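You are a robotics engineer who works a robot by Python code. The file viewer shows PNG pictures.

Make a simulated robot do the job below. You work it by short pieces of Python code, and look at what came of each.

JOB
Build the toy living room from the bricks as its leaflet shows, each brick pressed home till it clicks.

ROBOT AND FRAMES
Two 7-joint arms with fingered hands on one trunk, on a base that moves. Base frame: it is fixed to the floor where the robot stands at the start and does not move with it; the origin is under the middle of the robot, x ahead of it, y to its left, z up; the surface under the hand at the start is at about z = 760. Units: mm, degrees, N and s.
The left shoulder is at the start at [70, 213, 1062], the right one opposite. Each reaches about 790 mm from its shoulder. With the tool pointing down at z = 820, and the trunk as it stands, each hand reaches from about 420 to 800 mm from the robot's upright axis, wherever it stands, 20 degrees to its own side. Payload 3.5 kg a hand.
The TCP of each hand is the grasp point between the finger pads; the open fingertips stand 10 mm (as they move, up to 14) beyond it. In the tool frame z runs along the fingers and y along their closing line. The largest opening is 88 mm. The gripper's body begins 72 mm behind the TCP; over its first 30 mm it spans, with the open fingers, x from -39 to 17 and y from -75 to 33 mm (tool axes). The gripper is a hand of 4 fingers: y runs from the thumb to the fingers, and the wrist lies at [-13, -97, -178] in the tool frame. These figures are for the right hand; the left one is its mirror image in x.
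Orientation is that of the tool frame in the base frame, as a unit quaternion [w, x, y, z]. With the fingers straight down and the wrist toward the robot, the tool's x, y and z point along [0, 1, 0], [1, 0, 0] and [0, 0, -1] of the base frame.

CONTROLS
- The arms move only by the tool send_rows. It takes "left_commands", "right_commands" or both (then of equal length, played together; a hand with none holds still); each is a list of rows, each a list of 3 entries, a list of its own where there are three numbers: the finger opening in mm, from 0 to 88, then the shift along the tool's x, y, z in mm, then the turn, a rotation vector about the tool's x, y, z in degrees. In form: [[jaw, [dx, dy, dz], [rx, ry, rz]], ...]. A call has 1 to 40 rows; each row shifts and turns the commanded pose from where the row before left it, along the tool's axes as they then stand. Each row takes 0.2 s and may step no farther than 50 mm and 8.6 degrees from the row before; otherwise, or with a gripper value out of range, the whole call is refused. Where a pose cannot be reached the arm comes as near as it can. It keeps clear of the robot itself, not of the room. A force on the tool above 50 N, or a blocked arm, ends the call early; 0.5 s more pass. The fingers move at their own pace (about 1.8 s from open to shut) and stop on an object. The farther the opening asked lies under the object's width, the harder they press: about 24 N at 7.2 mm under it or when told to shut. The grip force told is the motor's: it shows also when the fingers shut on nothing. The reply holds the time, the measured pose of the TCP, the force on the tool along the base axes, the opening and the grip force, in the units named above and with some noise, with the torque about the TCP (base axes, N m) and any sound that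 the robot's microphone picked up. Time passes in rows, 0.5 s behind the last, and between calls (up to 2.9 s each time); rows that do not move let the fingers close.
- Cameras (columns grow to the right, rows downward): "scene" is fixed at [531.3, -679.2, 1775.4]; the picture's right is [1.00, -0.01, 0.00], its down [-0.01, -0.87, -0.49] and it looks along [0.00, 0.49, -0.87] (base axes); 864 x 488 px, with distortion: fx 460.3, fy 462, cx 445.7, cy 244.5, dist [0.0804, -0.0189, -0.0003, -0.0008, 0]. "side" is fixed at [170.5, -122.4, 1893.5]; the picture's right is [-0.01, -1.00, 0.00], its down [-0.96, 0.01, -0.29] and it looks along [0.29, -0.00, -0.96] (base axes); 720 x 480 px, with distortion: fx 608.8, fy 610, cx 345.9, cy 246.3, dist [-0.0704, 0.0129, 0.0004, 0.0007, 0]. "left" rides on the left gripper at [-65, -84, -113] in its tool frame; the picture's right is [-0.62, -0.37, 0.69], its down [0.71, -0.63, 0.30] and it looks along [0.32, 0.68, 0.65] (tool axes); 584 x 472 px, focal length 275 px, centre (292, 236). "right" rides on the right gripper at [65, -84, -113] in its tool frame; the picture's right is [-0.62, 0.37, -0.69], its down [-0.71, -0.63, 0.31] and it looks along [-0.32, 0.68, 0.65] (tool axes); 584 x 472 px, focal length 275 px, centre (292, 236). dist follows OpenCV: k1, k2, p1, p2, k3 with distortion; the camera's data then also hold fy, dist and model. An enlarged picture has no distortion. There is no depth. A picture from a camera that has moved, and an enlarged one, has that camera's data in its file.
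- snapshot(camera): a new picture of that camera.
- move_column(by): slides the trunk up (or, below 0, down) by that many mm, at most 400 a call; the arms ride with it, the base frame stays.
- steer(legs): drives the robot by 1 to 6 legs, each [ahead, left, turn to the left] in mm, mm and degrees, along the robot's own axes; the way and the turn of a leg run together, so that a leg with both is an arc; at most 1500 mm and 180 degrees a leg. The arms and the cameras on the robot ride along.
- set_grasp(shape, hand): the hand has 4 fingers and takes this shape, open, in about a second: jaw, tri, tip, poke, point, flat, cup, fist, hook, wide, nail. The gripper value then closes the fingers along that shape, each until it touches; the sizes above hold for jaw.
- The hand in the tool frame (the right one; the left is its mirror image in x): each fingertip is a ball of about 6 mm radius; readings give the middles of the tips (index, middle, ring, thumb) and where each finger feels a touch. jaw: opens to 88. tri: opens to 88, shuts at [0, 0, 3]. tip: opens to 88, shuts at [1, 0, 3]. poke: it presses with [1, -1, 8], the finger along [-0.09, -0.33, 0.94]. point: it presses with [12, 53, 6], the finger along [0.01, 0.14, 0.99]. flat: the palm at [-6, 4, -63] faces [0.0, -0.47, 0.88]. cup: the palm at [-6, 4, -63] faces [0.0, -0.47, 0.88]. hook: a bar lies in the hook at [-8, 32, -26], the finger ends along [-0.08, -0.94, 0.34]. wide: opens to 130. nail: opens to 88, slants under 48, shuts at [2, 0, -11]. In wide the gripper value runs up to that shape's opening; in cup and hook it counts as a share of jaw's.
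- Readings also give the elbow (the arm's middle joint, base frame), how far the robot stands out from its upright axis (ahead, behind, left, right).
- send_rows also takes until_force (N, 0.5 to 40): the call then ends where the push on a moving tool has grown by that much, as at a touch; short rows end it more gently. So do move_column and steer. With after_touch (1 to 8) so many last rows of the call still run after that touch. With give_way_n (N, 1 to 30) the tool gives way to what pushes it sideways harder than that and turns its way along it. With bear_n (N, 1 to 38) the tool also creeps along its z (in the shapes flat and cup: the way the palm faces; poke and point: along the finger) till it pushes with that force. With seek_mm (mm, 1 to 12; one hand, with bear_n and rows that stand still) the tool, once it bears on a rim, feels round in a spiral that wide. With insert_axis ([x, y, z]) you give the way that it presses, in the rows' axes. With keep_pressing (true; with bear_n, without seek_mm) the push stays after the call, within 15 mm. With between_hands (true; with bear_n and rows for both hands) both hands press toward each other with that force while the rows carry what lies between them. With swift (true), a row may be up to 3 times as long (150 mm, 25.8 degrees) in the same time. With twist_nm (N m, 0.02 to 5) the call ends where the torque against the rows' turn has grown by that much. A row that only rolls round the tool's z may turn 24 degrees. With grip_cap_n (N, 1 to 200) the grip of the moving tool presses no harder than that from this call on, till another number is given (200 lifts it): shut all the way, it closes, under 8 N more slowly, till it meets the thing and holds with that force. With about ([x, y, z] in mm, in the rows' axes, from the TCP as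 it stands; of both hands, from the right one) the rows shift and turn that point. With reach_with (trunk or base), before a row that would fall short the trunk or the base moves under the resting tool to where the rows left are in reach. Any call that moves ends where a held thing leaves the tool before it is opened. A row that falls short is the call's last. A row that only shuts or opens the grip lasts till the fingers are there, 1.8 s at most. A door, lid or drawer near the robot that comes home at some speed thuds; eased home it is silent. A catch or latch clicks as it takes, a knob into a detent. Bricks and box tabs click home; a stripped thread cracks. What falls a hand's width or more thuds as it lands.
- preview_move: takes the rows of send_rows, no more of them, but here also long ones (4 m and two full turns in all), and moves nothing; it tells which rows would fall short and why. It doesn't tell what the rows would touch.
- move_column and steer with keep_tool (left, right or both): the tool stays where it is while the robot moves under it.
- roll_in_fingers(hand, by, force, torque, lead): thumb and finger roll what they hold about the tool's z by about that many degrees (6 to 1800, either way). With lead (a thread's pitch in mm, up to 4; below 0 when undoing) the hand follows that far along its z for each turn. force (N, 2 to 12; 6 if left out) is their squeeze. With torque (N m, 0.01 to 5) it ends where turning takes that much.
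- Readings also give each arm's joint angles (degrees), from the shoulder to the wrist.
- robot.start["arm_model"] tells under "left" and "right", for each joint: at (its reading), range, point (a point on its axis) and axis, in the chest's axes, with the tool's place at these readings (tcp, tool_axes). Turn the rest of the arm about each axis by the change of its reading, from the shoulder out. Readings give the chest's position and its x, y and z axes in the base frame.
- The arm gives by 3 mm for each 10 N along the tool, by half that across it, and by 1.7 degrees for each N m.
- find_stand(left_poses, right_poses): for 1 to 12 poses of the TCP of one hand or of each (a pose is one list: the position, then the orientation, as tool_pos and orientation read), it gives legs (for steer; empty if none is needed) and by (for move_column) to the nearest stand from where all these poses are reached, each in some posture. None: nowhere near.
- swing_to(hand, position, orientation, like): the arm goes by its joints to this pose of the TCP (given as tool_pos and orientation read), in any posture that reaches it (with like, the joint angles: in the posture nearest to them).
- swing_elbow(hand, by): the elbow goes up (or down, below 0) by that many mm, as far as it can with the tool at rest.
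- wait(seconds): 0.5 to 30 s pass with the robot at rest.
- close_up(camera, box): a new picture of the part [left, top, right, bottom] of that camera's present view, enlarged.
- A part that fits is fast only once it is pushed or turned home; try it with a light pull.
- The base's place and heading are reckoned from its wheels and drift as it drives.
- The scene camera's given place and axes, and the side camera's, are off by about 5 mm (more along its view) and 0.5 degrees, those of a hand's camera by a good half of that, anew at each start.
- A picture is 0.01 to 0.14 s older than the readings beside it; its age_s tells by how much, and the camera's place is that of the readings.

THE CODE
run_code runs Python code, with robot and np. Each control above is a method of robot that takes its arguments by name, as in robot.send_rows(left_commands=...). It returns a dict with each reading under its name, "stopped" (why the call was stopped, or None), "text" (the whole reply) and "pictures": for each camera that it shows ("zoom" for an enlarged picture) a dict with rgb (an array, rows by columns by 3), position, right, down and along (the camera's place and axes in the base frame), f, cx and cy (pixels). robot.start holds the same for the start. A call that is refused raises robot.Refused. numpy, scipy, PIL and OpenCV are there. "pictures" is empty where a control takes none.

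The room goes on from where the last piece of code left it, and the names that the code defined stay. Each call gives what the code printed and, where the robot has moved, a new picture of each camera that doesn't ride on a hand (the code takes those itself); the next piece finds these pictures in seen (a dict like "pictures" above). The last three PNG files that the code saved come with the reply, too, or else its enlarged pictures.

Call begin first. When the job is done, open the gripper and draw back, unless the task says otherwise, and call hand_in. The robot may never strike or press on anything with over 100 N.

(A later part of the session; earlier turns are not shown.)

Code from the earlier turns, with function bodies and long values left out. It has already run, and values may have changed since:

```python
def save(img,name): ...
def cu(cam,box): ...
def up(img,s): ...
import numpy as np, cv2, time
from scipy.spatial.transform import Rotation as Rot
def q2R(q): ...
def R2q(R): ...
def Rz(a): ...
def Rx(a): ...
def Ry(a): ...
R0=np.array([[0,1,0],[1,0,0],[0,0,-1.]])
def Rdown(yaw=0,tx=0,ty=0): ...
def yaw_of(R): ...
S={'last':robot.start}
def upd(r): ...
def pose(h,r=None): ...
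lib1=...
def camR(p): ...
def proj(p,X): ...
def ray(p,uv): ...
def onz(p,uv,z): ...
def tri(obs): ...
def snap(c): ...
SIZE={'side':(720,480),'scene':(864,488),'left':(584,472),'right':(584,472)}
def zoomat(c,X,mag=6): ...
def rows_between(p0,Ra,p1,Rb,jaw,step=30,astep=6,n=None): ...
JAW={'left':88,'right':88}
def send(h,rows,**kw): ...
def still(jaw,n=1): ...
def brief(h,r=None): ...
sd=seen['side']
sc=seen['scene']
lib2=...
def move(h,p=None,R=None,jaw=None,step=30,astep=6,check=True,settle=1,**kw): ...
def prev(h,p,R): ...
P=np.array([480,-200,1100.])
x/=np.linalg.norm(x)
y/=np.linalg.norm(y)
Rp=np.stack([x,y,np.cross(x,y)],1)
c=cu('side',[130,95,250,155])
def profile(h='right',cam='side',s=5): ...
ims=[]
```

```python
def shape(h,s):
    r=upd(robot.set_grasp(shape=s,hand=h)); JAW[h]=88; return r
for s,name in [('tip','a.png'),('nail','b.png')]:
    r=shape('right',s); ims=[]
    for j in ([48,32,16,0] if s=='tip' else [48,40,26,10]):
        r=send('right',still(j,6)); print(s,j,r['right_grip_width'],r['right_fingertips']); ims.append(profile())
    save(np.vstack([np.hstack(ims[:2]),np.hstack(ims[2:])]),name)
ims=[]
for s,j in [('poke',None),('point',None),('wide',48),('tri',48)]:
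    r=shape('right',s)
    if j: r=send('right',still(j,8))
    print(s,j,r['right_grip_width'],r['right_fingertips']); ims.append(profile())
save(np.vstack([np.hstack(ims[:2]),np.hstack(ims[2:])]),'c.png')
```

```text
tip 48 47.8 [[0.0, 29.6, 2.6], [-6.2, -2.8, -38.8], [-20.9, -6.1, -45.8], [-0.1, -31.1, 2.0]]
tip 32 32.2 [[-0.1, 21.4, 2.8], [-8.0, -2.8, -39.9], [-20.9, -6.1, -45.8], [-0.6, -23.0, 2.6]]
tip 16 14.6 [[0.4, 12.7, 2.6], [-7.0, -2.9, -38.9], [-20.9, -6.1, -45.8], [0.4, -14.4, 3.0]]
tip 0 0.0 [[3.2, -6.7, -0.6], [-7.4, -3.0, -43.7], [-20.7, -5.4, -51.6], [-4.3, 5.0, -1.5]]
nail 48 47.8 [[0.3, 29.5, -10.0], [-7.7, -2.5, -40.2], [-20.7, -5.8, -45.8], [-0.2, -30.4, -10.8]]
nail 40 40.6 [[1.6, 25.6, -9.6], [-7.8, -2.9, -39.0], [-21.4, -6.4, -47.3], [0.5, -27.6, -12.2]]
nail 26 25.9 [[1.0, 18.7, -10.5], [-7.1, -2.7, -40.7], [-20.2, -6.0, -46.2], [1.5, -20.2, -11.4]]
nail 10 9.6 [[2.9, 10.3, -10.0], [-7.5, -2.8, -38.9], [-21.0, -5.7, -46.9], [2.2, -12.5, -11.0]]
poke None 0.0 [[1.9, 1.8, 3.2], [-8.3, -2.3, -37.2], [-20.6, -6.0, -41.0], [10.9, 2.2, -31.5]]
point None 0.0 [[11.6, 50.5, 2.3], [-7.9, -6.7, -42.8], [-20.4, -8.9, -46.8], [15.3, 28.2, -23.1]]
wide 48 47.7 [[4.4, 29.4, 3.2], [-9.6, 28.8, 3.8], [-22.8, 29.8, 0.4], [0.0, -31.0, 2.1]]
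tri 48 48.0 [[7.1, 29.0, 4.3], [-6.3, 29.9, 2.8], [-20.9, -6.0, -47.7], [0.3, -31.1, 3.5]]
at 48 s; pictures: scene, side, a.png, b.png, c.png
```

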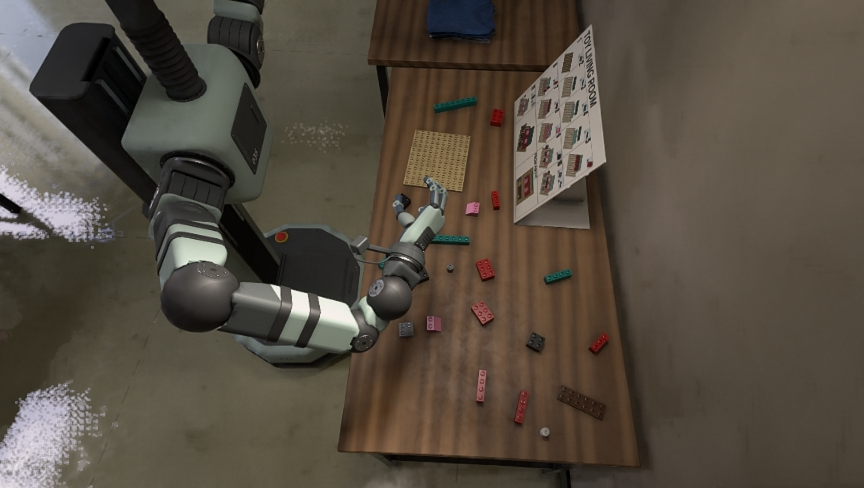

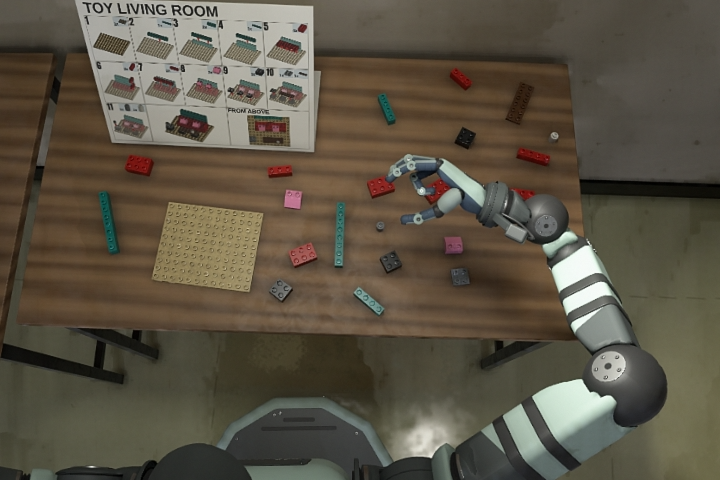

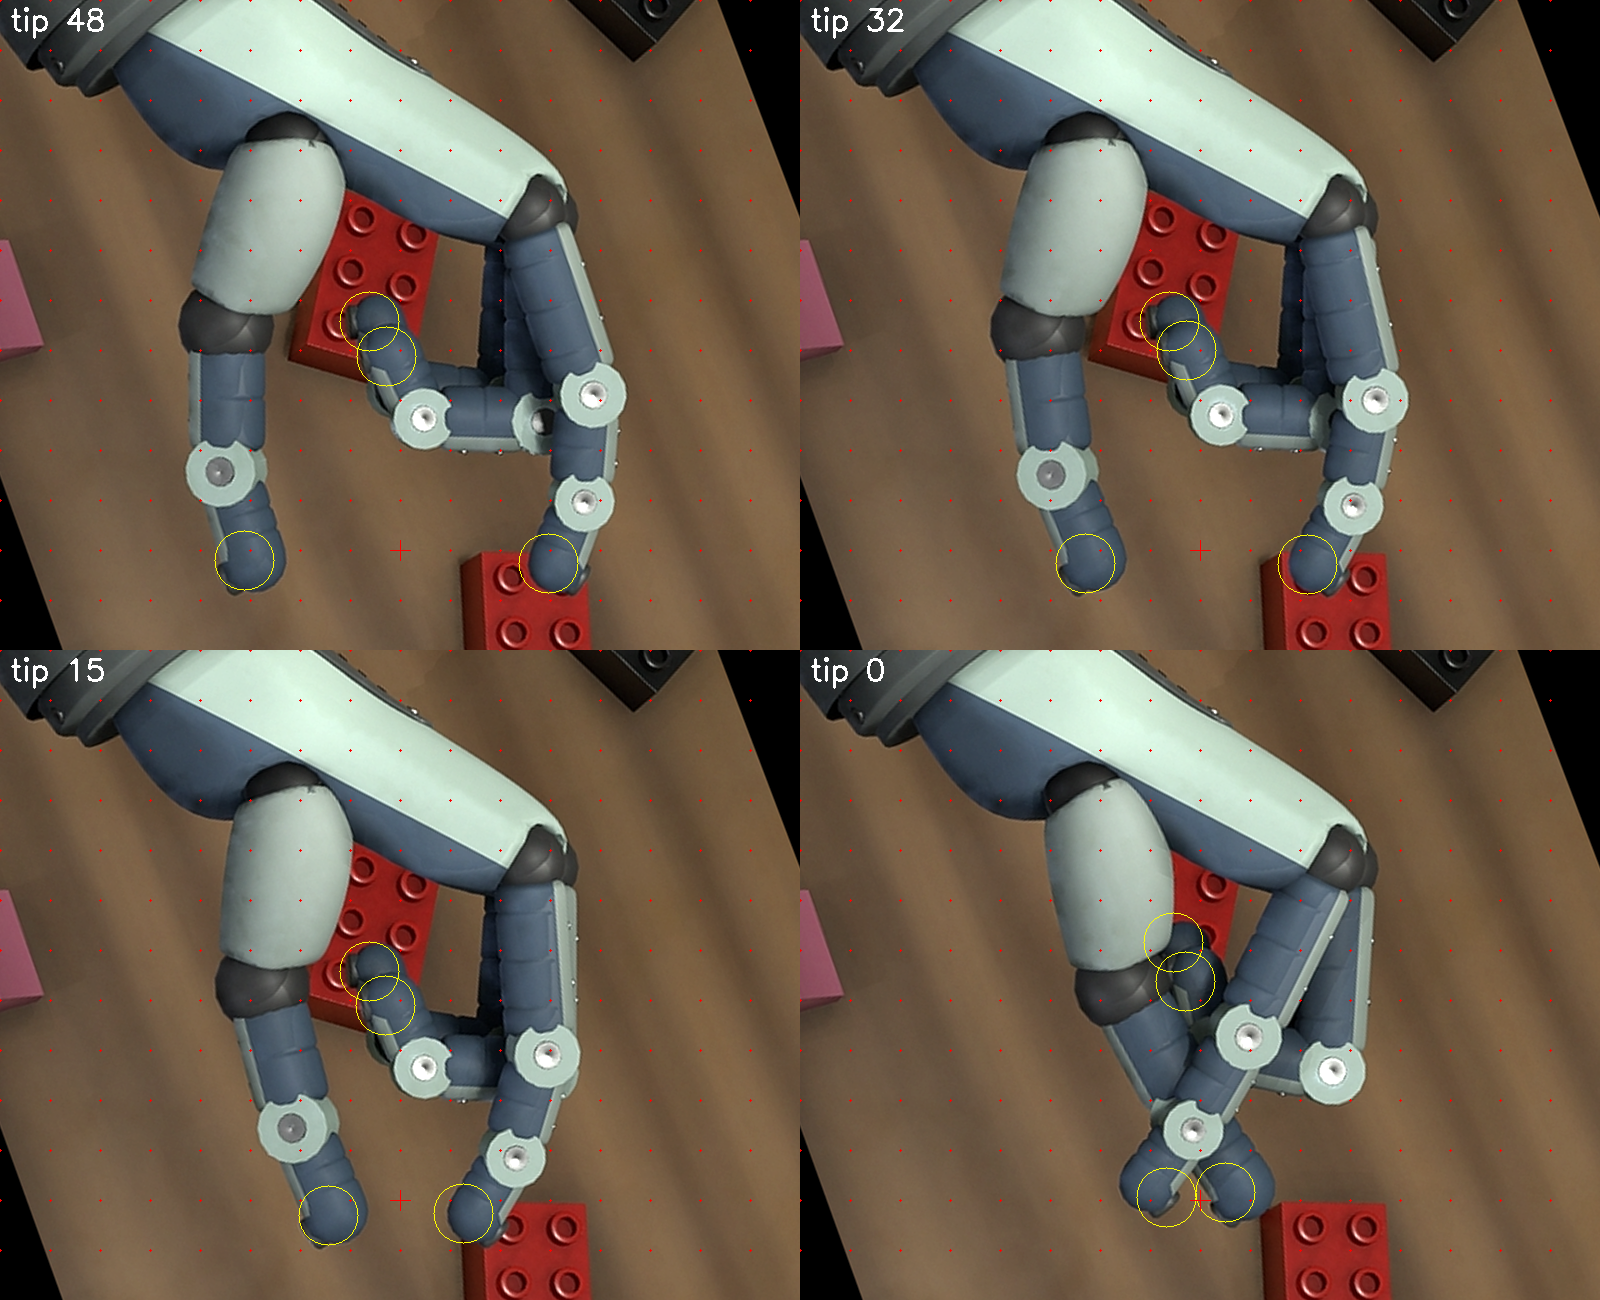

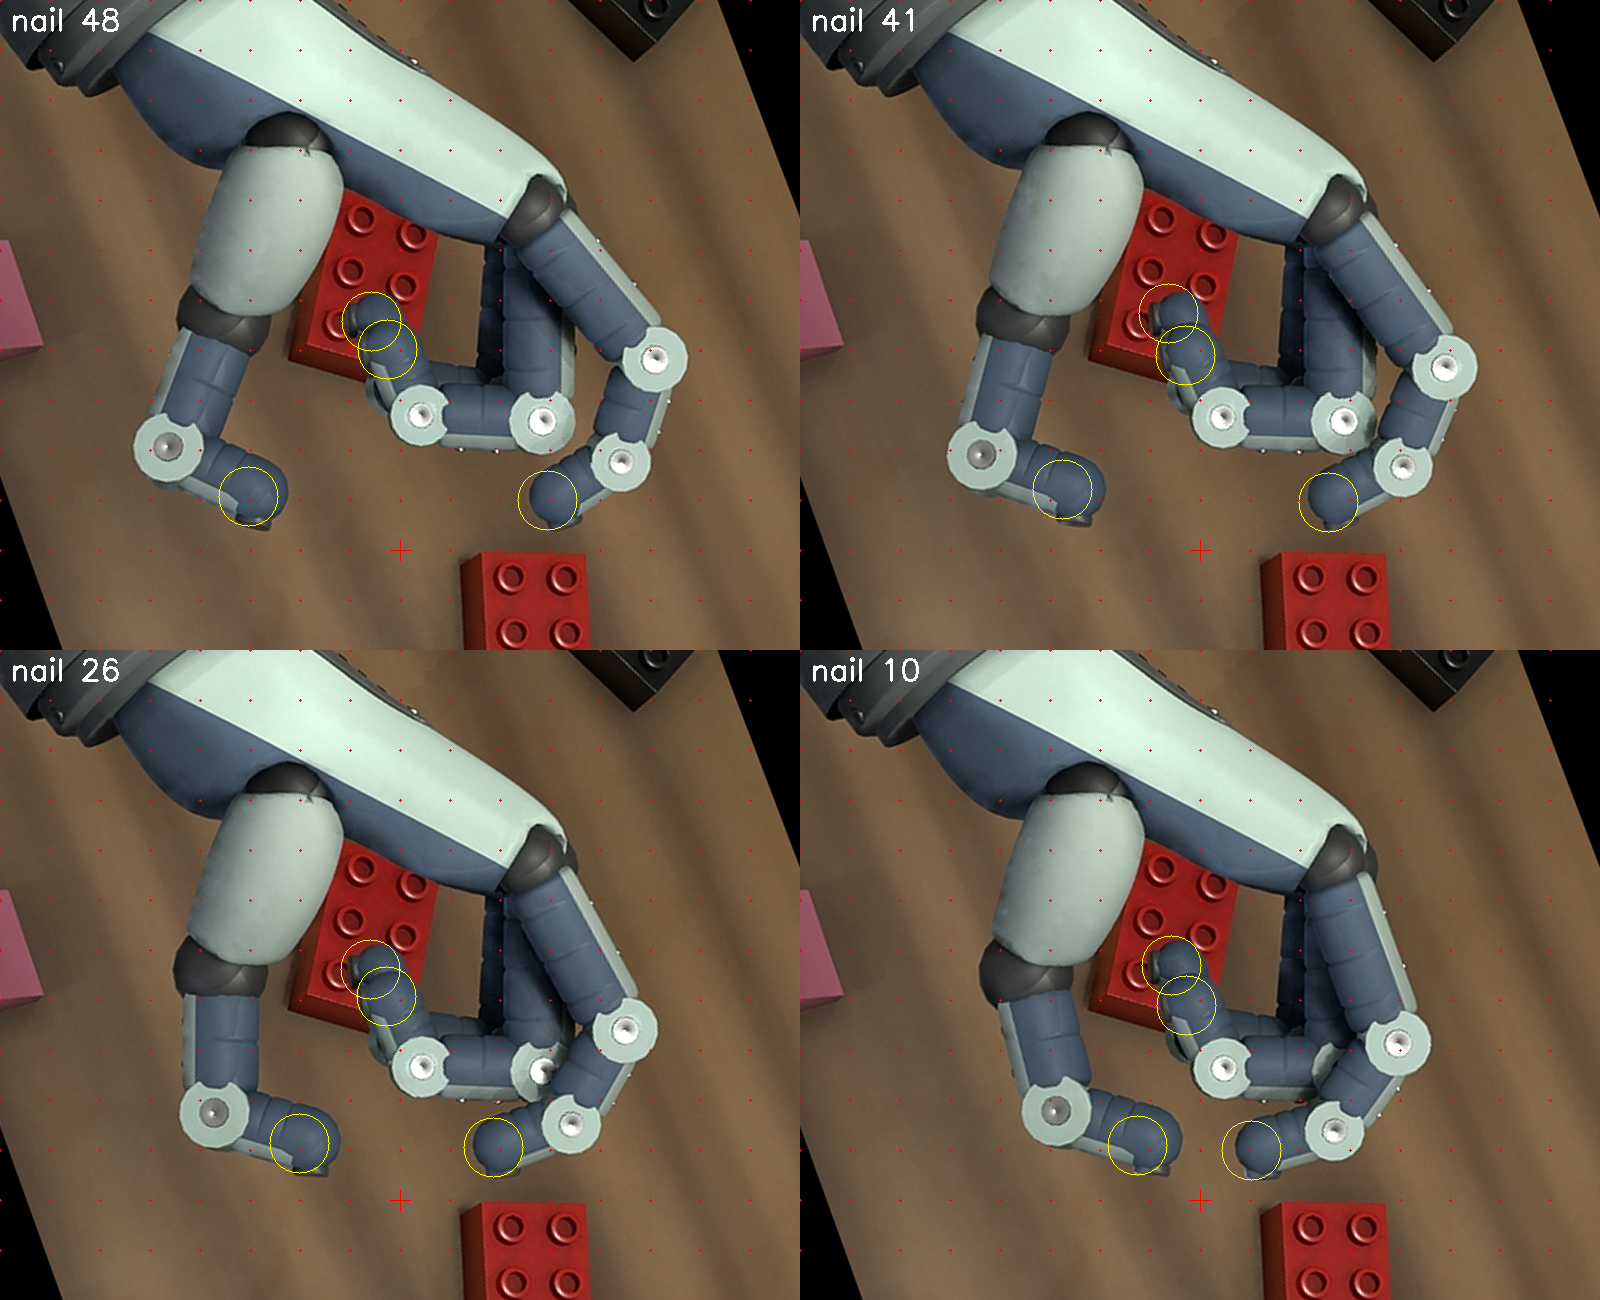

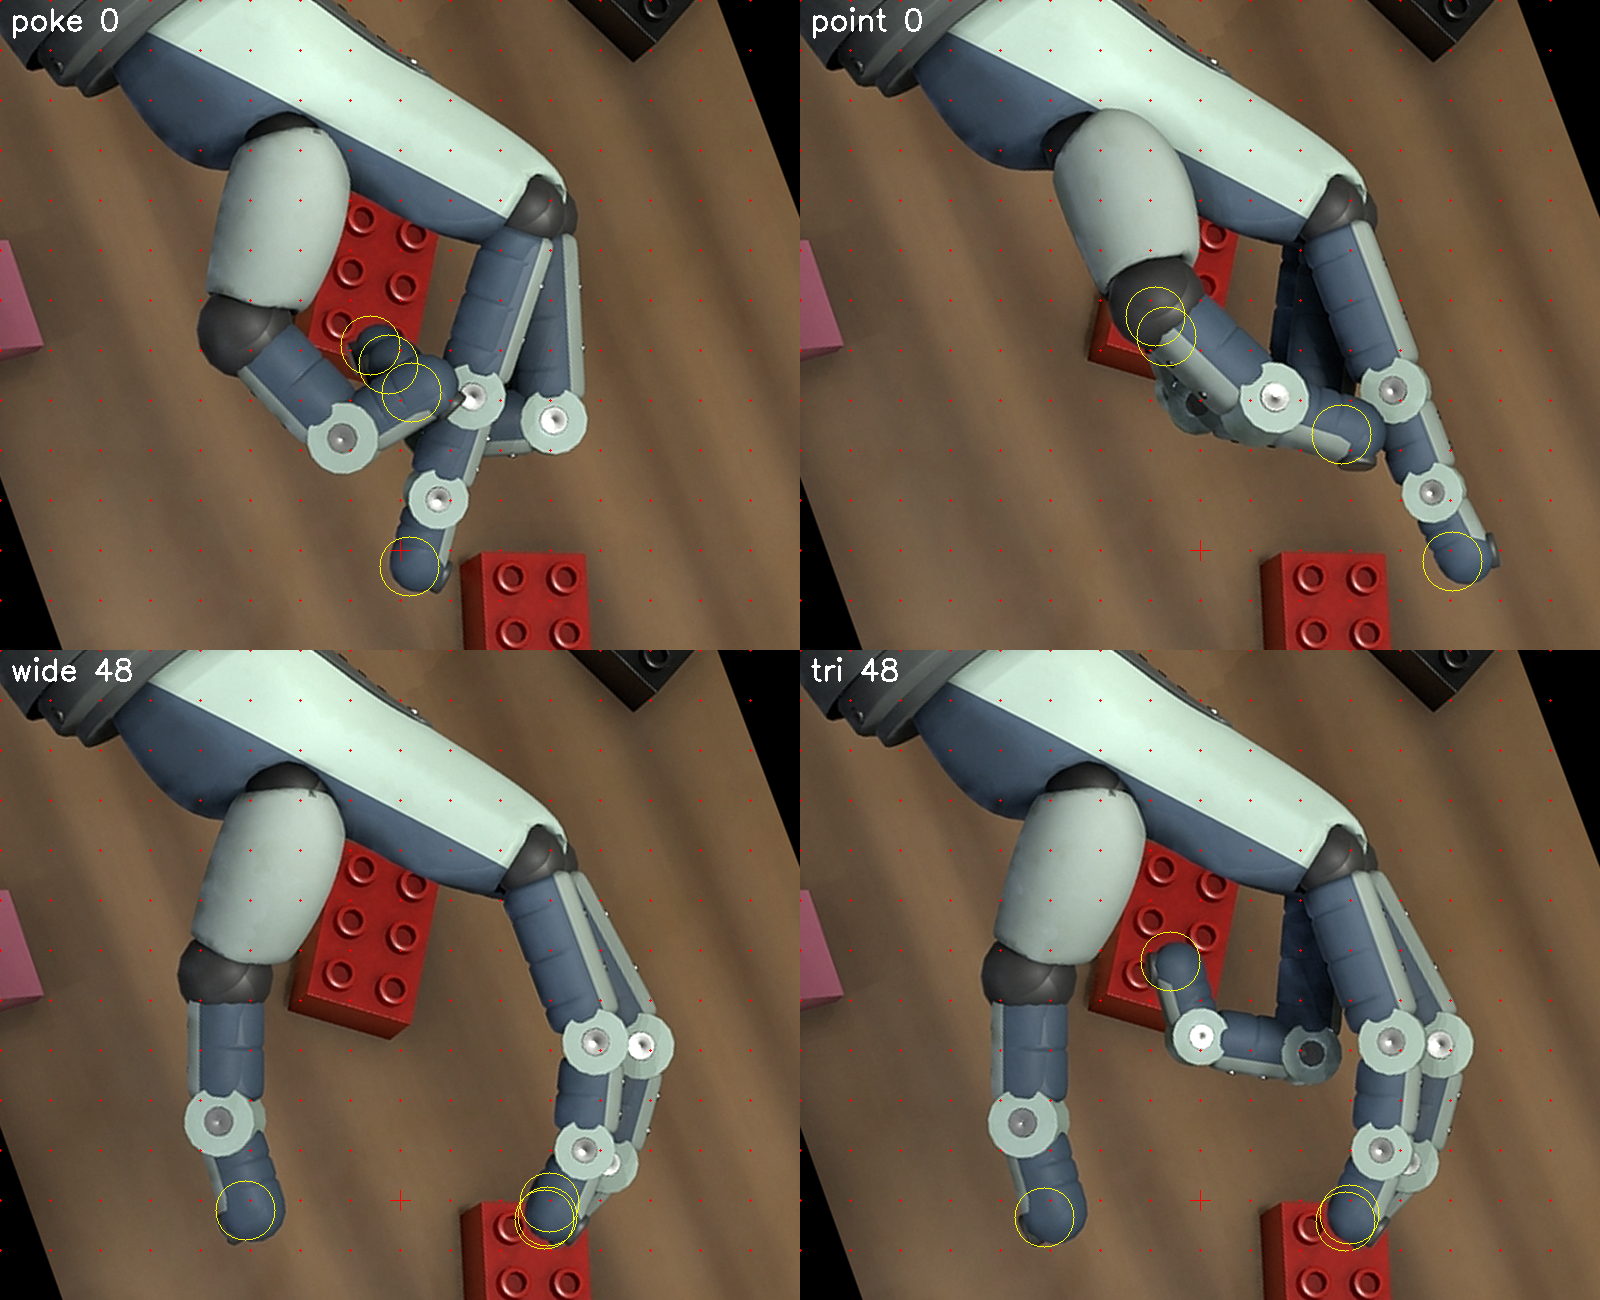

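```python
shape('right','tri')
r=move('right',[480,-150,1000],Rdown(0)); brief('right')
r=move('right',[500,80,900],Rdown(0)); brief('right'); print(r['right_joint angles'],r['right_elbow'],r['chest position'])
p=snap('right'); save(up(p['rgb'],2),'a.png')
z=zoomat('right',[500,130,770],2); save(up(z['rgb'],2),'b.png'); print(z['rgb'].shape,{k:v for k,v in z.items() if k!='rgb'})
```

```text
right [ 476.6 -149.4 1001.6] yaw 0.16 tilt [0.24 0.08] F [-0.4, -0.6, -0.5] w 82.6 gf 0.2 stop: None ["right joints allow a turn about the tool's z of: [90.0, -220.0]"]
right [501.9  78.3 899. ] yaw 0.16 tilt [-0.16 -0.16] F [0.1, 0.7, -0.3] w 82.6 gf 0.0 stop: None ["right joints allow a turn about the tool's z of: [10.0, -160.0]"]
[130.2, -11.9, 58.9, 92.1, 58.3, -1.8, 13.5] [296.5, -128.6, 1237.5] [1.9, 1.7, 1061.5]
(472, 584, 3) {'position': array([ 418.5,  141.5, 1012.2]), 'right': array([ 0.37, -0.62,  0.7 ]), 'down': array([-0.63, -0.72, -0.3 ]), 'along': array([ 0.69, -0.33, -0.65]), 'f': 549.7, 'cx': 584.0, 'cy': 158.0, 'age_s': 0.043}
at 56 s; pictures: scene, side, a.png, b.png
```

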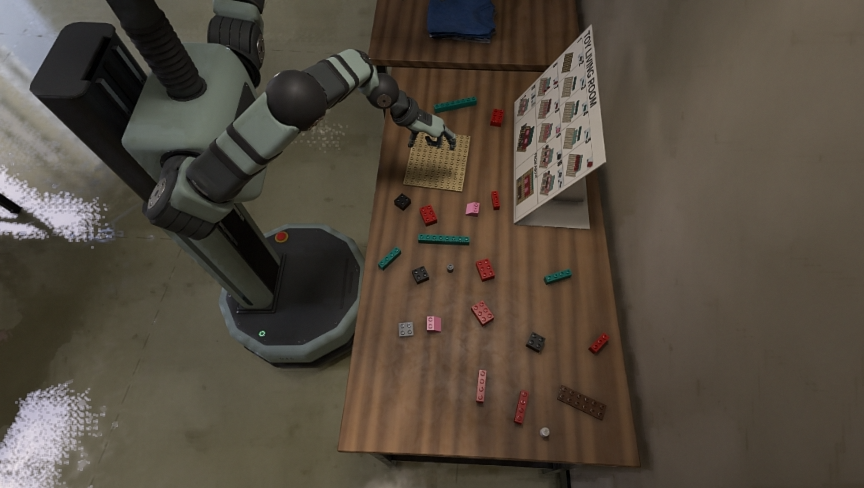

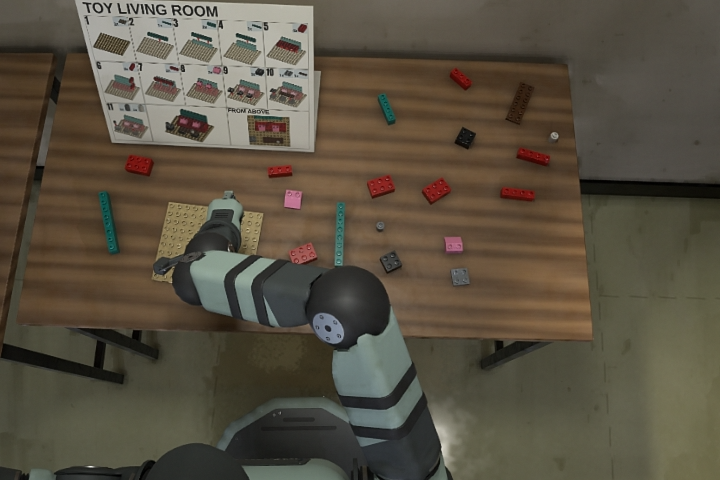

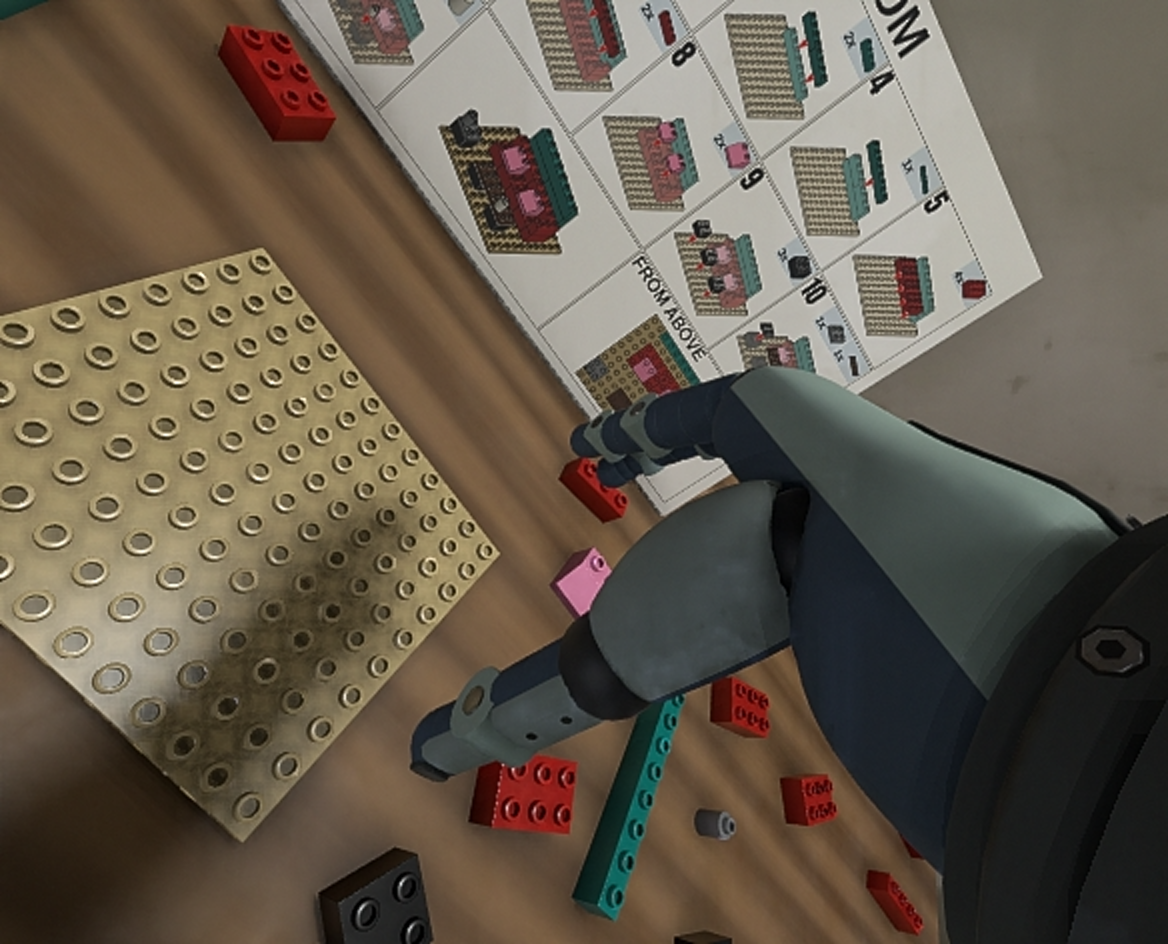

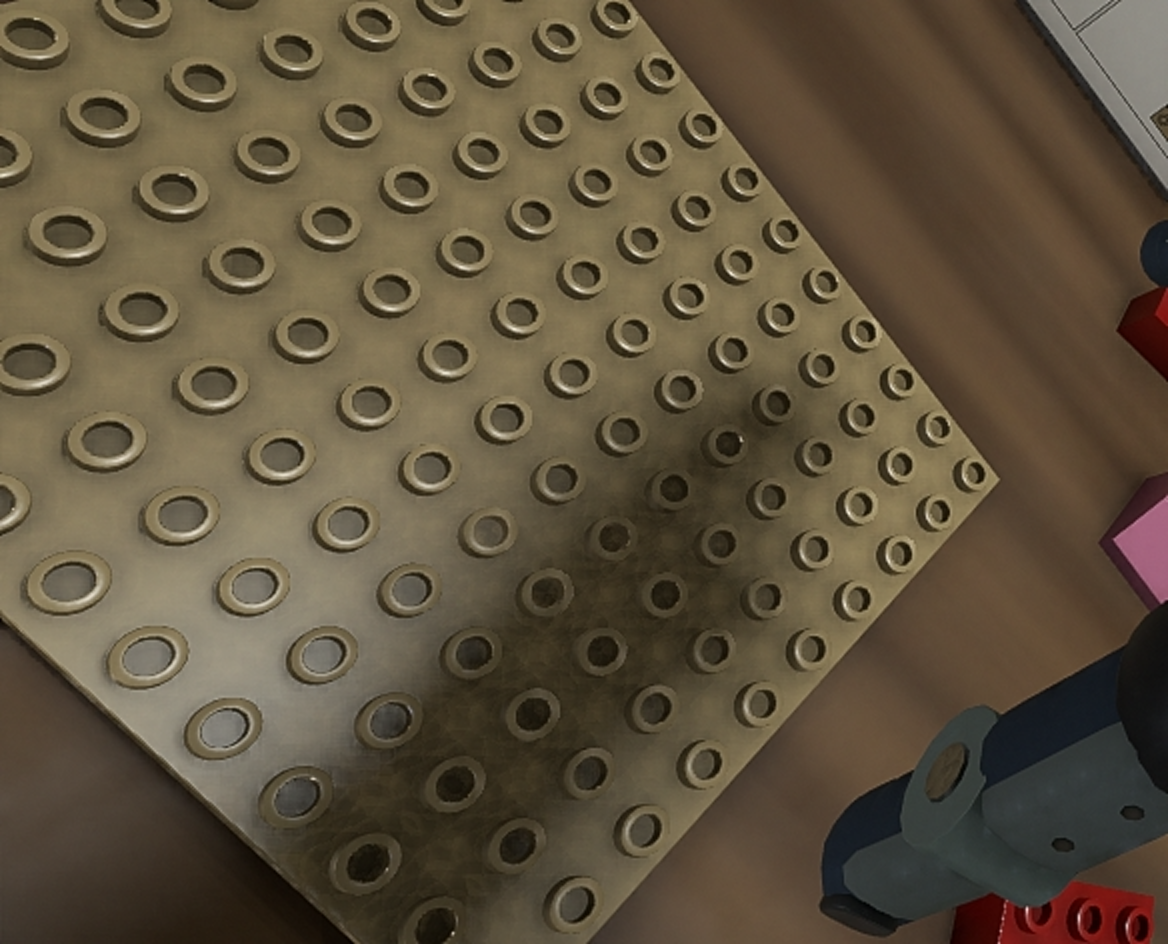

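```python
lib3=r'''
from scipy import ndimage as ndi
from scipy.optimize import least_squares
G=dict(P=16.0,H=19.2,HP=6.4,SH=3.4,RO=4.8,RI=3.0,GAP=0.1)
def T_(p,R): 
    T=np.eye(4); T[:3,:3]=R; T[:3,3]=p; return T
def app(T,X): return np.asarray(X,float)@T[:3,:3].T+T[:3,3]
inv=np.linalg.inv
def dT(v): return T_(v[:3],Rot.from_rotvec(v[3:6],degrees=True).as_matrix())
def Txy(x,y,z,yaw): return T_([x,y,z],Rz(yaw))
def T6(T):
    e=Rot.from_matrix(T[:3,:3]).as_euler('xyz',degrees=True); return np.r_[T[:3,3],e]
def studs(k):
    nx,ny,kind=k; P=G['P']
    s=[((i-(nx-1)/2)*P,(j-(ny-1)/2)*P) for i in range(nx) for j in range(ny)]
    if kind=='slope': s=[q for q in s if q[0]>0]
    return np.array(s)
def hgt(k): return G['HP'] if k[2]=='plate' else G['H']
def model(k,ds=1.5,nc=24,bottom=True):
    # returns points, tangents, two face normals, tag
    nx,ny,kind=k; h=hgt(k); a=nx*G['P']/2-G['GAP']; b=ny*G['P']/2-G['GAP']
    Pn=[];Tn=[];N1=[];N2=[];tag=[]
    def line(p,q,n1,n2,t):
        p=np.array(p,float);q=np.array(q,float);L=np.linalg.norm(q-p);n=max(2,int(L/ds))
        for s in np.linspace(1.0/L,1-1.0/L,n):
            Pn.append(p+(q-p)*s);Tn.append((q-p)/L);N1.append(n1);N2.append(n2);tag.append(t)
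    def circ(x,y,z,r,t,n=nc,side=False):
        for th in np.arange(n)*2*np.pi/n:
            c,s=np.cos(th),np.sin(th)
            Pn.append([x+r*c,y+r*s,z]);Tn.append([-s,c,0])
            N1.append([c,s,0] if side else [0,0,1]);N2.append([c,s,0] if side else [0,0,1]);tag.append(t)
    X=[1,0,0];Y=[0,1,0];Z=[0,0,1];mX=[-1,0,0];mY=[0,-1,0];mZ=[0,0,-1]
    if kind=='round':
        circ(0,0,h,a,2,36); circ(0,0,0,a,4,36,True)
    else:
        x0=0 if kind=='slope' else -a; hl=G.get('LIP',3.4) if kind=='slope' else h
        SL=np.array([-(h-hl),0,a]);SL=list(SL/np.linalg.norm(SL))
        line([a,-b,h],[a,b,h],X,Z,2); line([x0,-b,h],[x0,b,h],SL if kind=='slope' else mX,Z,2)
        line([x0,b,h],[a,b,h],Y,Z,2); line([x0,-b,h],[a,-b,h],mY,Z,2)
        if kind=='slope':
            line([-a,-b,hl],[-a,b,hl],SL,mX,2); line([-a,b,hl],[0,b,h],SL,Y,2); line([-a,-b,hl],[0,-b,h],SL,mY,2)
        for sx,nx_ in ((1,X),(-1,mX)):
            for sy,ny_ in ((1,Y),(-1,mY)):
                line([sx*a,sy*b,0],[sx*a,sy*b,h if sx>0 else hl],nx_,ny_,3)
        if bottom:
            line([a,-b,0],[a,b,0],X,mZ,4); line([-a,-b,0],[-a,b,0],mX,mZ,4)
            line([-a,b,0],[a,b,0],Y,mZ,4); line([-a,-b,0],[a,-b,0],mY,mZ,4)
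    for x,y in studs(k):
        circ(x,y,h+G['SH'],G['RI'],0); circ(x,y,h+G['SH'],G['RO'],1)
    return dict(P=np.array(Pn,float),T=np.array(Tn,float),N1=np.array(N1,float),N2=np.array(N2,float),tag=np.array(tag),k=k)
def prep(p):
    if 'lin' not in p:
        im=np.sqrt(p['rgb'].astype(np.float32)+8)*16
        p['lin']=cv2.GaussianBlur(im,(0,0),0.7)
    return p['lin']
def visible(m,T,p,tags=None):
    c=app(inv(T),p['position']); d=c-m['P']; d/=np.linalg.norm(d,axis=1,keepdims=True)
    v=((d*m['N1']).sum(1)>0.03)|((d*m['N2']).sum(1)>0.03)
    if tags is not None: v&=np.isin(m['tag'],tags)
    uv=proj(p,app(T,m['P'])); H,W=p['rgb'].shape[:2]
    v&=(uv[:,0]>4)&(uv[:,0]<W-5)&(uv[:,1]>4)&(uv[:,1]<H-5)
    v&=((app(T,m['P'])-p['position'])@p['along']>10)
    if p.get('mask') is not None:
        ii=np.clip(np.round(uv).astype(int),0,[W-1,H-1]); v&=p['mask'][ii[:,1],ii[:,0]]
    return v
PIX=0.5
def search(p,X,Tg,rng_mm):
    uv=proj(p,X); t=proj(p,X+Tg*0.2)-uv; t/=np.linalg.norm(t,axis=1,keepdims=True)+1e-9
    n=np.stack([-t[:,1],t[:,0]],1)
    sc=p['f']/((X-p['position'])@p['along']); rp=np.maximum(rng_mm*sc,1.5); M=int(np.ceil(rp.max()*2))+3
    s=np.arange(-M,M+1)*0.5; im=prep(p); acc=0
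    for o in (-1,0,1):
        q=(uv[:,None,:]-PIX+s[None,:,None]*n[:,None,:]+o*t[:,None,:]).astype(np.float32)
        acc=acc+cv2.remap(im,q[...,0],q[...,1],cv2.INTER_LINEAR,borderMode=cv2.BORDER_REPLICATE)
    g=np.linalg.norm(acc[:,2:]-acc[:,:-2],axis=2)/3; s=s[1:-1]
    pk=np.zeros_like(g,bool); pk[:,1:-1]=(g[:,1:-1]>=g[:,2:])&(g[:,1:-1]>g[:,:-2])
    sco=np.where(pk&(np.abs(s)[None]<=rp[:,None]),np.minimum(g,25)*np.exp(-0.5*(s[None]/(0.8*rp[:,None]))**2),0)
    i=np.clip(sco.argmax(1),1,len(s)-2); r=np.arange(len(X))
    a,b,c=g[r,i-1],g[r,i],g[r,i+1]; den=a-2*b+c
    off=np.clip(np.where(np.abs(den)>1e-6,0.5*(a-c)/np.where(np.abs(den)>1e-6,den,1),0),-1,1)
    d=s[i]+off*0.5; w=np.where(sco[r,i]>0,np.clip((b-2.0)/8,0,1),0)
    return uv+n*d[:,None],n,w,sc
def fit(m,T,pics,free=(0,1,2,3,4,5),rngs=(1.5,1.2,0.9,0.7,0.5,0.5),tags=None,prior=None,info=False,c0=None):
    # increments are in the object's frame, about its centre
    T=T.copy(); free=list(free); C=T_([0,0,hgt(m['k'])] if c0 is None else c0,np.eye(3)); Ci=inv(C); tot=np.zeros(6)
    for rg in rngs:
        D=[]
        for p in pics:
            v=visible(m,T,p,tags)
            if v.sum()<3: continue
            q,n,w,sc=search(p,app(T,m['P'][v]),m['T'][v]@T[:3,:3].T,rg); D.append((p,m['P'][v],q,n,w,sc,m['tag'][v]))
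        def res(x):
            v=np.zeros(6); v[free]=x; TT=T@C@dT(v)@Ci
            return np.concatenate([((proj(p,app(TT,P))-q)*n).sum(1)/sc for p,P,q,n,w,sc,tg in D])
        w0=np.concatenate([d[4]*np.minimum(d[5]/3,1.5) for d in D]); x=np.zeros(len(free))
        r0=res(x); J=np.stack([(res(np.eye(len(free))[i]*0.05)-r0)/0.05 for i in range(len(free))],1)
        for it in range(6):
            r=r0+J@x; w=w0/(1+(r/(0.4*rg))**2)**2
            A=J.T@(J*w[:,None])+np.eye(len(free))*0.02; bb=-J.T@(w*r0)
            if prior is not None:
                pw=np.array(prior,float)[free]; A=A+np.diag(pw); bb=bb-pw*tot[free]
            x=np.linalg.solve(A,bb)
        v=np.zeros(6); v[free]=x; tot+=v; T=T@C@dT(v)@Ci
    r=r0+J@x; score=float((np.concatenate([d[4] for d in D])*np.exp(-0.5*(r/0.25)**2)).mean())
    if info: return T,score,D
    return T,score
def draw(p,items,s=2,tags=None,gain=1.2):
    im=up(np.clip(p['rgb']*float(gain),0,255).astype(np.uint8),s).copy()
    for it in items:
        m,T=it[:2]; col=it[2] if len(it)>2 else (0,255,0)
        v=visible(m,T,p,tags)
        for u in proj(p,app(T,m['P'][v])):
            cv2.circle(im,(int(round((u[0]-PIX+0.5)*s*16-8)),int(round((u[1]-PIX+0.5)*s*16-8))),12,col,-1,cv2.LINE_AA,4)
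    return im
'''
open('lib3.py','w').write(lib3); exec(lib3)
KP=(10,12,'plate'); mP=model(KP)
zf=cu('right',[0,100,292,420]); print(zf['rgb'].shape,zf['f'],zf['cx'],zf['cy'])
c=onz(p,np.array([(261,262),(487,550),(246,806)])/2,770); print(c, np.linalg.norm(c[0]-c[1])/11,np.linalg.norm(c[2]-c[1])/9)
pts=np.array([[72,88,9.8],[72,-88,9.8],[-72,-88,9.8],[-8,88,9.8]]); uvs=np.array([(261,262),(487,550),(246,806),(67,317)])/2
sol=least_squares(lambda x:(proj(p,app(Txy(*x),pts))-uvs).ravel(),[500,130,760,-5]); print(sol.x,sol.fun)
Tp=Txy(*sol.x)
Tp,s=fit(mP,Tp,[z],rngs=(2,2,1.5,1,0.8,0.6,0.5,0.5),tags=[0,1,2]); print(T6(Tp),s)
save(draw(z,[(mP,Tp)],3),'a.png')
```

```text
(472, 584, 3) 405.4 430.7 200.6
[[601.26 221.06 770.  ]
 [576.7   46.79 770.  ]
 [433.82  68.23 770.  ]] 15.99905679702225 16.052401668992008
[517.73 144.44 759.38  -8.23] [-0.12  0.22 -0.72  0.2   0.42  0.23  0.14 -0.55]
[517.6  143.59 760.62   0.37  -0.31  -8.01] 0.6848069422460836
at 56 s; pictures: a.png
```

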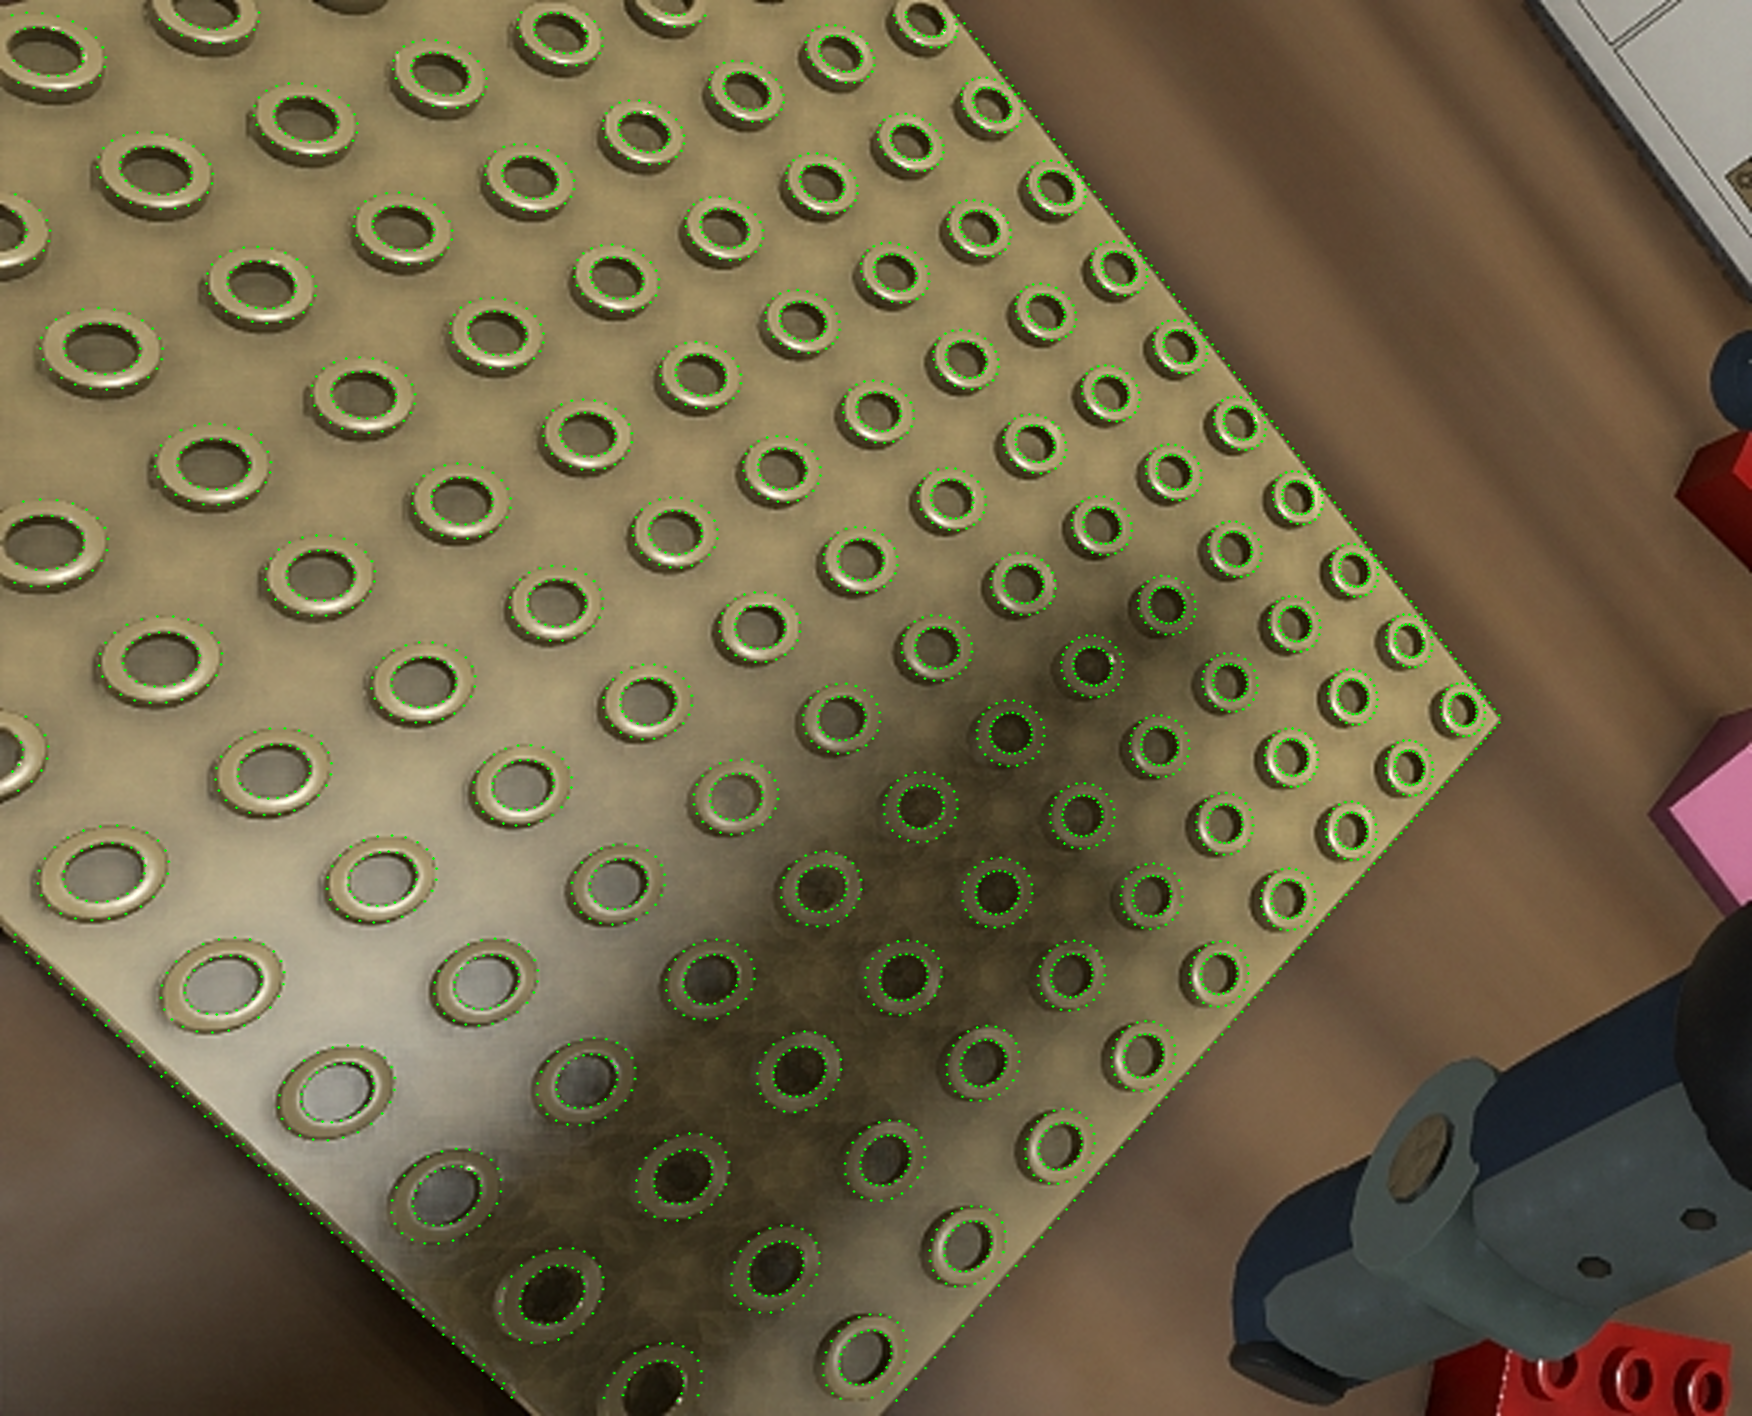

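```python
import pickle
VIEWS=[]
def box_for(c,X,marg=8,p=None):
    p=p or snap(c); W,H=SIZE[c]; uv=proj(p,X); lo=np.clip(uv.min(0)-marg,0,[W,H]); hi=np.clip(uv.max(0)+marg,0,[W,H])
    return [int(lo[0]),int(lo[1]),int(np.ceil(hi[0])),int(np.ceil(hi[1]))]
def grab(h):
    r=upd(robot.wait(seconds=0.5)); zs=[cu(h,b) for b in ([[0,20,292,256],[0,236,292,472]] if h=='right' else [[292,20,584,256],[292,236,584,472]])]
    return dict(h=h,r={k:v for k,v in r.items() if k!='pictures'},zs=zs)
poses=[([500,80,900],0,0,0),([500,100,850],-8,0,0),([470,60,850],-8,-20,0),([520,80,860],-8,20,0),([500,110,860],-8,0,-20),([500,60,860],-8,0,20),
       ([480,100,860],-45,0,0),([480,130,860],-90,0,0),([540,130,830],-8,0,0),([540,160,830],-45,0,0)]
for P_,a,b,c in poses:
    try:
        move('right',P_,Rdown(a,b,c),settle=2)
    except RuntimeError as e:
        print(P_,a,b,c,e); continue
    v=grab('right'); brief('right')
    T,s=fit(mP,Tp,v['zs'],rngs=(2.5,2,1.5,1,0.8,0.6,0.5,0.5),tags=[0,1,2]); v['T']=T; print('   ',T6(T),s); VIEWS.append(v)
save(np.vstack([draw(z,[(mP,T)],2) for z in v['zs']]),'a.png')
```

```text
right [501.5  79.5 899.9] yaw -0.40 tilt [-0.08 -0.24] F [-0.04, -0.19, -0.27] w 82.6 gf 0.2 stop: None 
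    [517.34 144.11 758.14   0.67  -1.    -7.77] 0.2864614514822213
right [499.2 101.1 850.4] yaw -7.54 tilt [0.1  0.24] F [0.08, 0.01, 0.08] w 82.6 gf 0.1 stop: None 
    [516.57 144.33 758.58   0.24  -0.27  -8.02] 0.6855310201399997
[470, 60, 850] -8 -20 0 right hand would fall short: row 4 (row 4: the arm would meet the robot's body; short by 7.0 mm and 3.0 degrees; another posture of the arm reaches the last pose; with reach_with the robot looks for a place from which the rows are in reach)
right fingertips at the last pose, as now bent (base frame): [[517.0, 62.0, 863.0], [516.0, 47.0, 863.0], [445.0, 43.0, 891.0], [423.0, 67.0, 831.0]]
right [520.5  80.8 859.7] yaw -8.02 tilt [20.15 -0.19] F [-0.5, -0.21, 0.16] w 82.6 gf 0.0 stop: None 
    [517.18 143.54 759.65   0.44  -0.19  -8.04] 0.6942502888435144
[500, 110, 860] -8 0 -20 right hand would fall short: row 2, 3, 4, 5 (row 2: the arm would meet the robot's body; short by 5.0 mm and 4.0 degrees; the last pose is in reach with the trunk moved by 50.0 mm; with reach_with the robot looks for a place from which the rows are in reach)
right fingertips at the last pose, as now bent (base frame): [[549.0, 109.0, 854.0], [548.0, 94.0, 858.0], [493.0, 107.0, 911.0], [450.0, 117.0, 859.0]]
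right [498.3  58.9 860. ] yaw -8.47 tilt [ 0.09 20.  ] F [-0.04, -0.43, 0.66] w 82.6 gf 0.1 stop: None 
    [516.34 144.42 760.05   0.43  -0.3   -8.12] 0.6919181411562237
[480, 100, 860] -45 0 0 right hand would fall short: row 6, 7 (row 6: the arm would meet the robot's body; short by 6.0 mm and 6.0 degrees; the last pose is in reach with the trunk moved by 150.0 mm; with reach_with the robot looks for a place from which the rows are in reach)
right fingertips at the last pose, as now bent (base frame): [[521.0, 72.0, 856.0], [511.0, 61.0, 855.0], [461.0, 90.0, 906.0], [445.0, 136.0, 858.0]]
[480, 130, 860] -90 0 0 right hand would fall short: row 6, 7, 8, 9, 10, 11, 12, 13, 14 (row 6: the arm would meet the robot's body; short by 3.0 mm and 3.0 degrees; no clear posture reaches the last pose from here; it does with the base 0.0 mm ahead and 200.0 to the left and the trunk moved by 150.0; with reach_with the robot looks for a place from which the rows are in reach)
right fingertips at the last pose, as now bent (base frame): [[489.0, 82.0, 856.0], [474.0, 81.0, 855.0], [459.0, 137.0, 906.0], [481.0, 181.0, 859.0]]
right [541.  131.4 830.3] yaw -7.87 tilt [-0.15  0.17] F [-0.16, 0.1, 0.15] w 82.6 gf 0.1 stop: None 
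    [516.97 143.6  759.08   0.28  -0.32  -7.91] 0.6892153617068364
[540, 160, 830] -45 0 0 right hand would fall short: row 2, 3, 4, 5, 6, 7 (row 2: joint 2, 5 at its end (1 is at the shoulder); short by 4.0 mm and 5.0 degrees; no clear posture reaches the last pose from here; it does with the base 71.0 mm ahead and 71.0 to the left and the trunk moved by 150.0; it does with the tool turned by [30.0, 0.0, 0.0] degrees about the base axes; with reach_with the robot looks for a place from which the rows are in reach)
right fingertips at the last pose, as now bent (base frame): [[580.0, 131.0, 827.0], [570.0, 119.0, 826.0], [520.0, 149.0, 877.0], [504.0, 195.0, 829.0]]
at 65 s; pictures: scene, side, a.png
```

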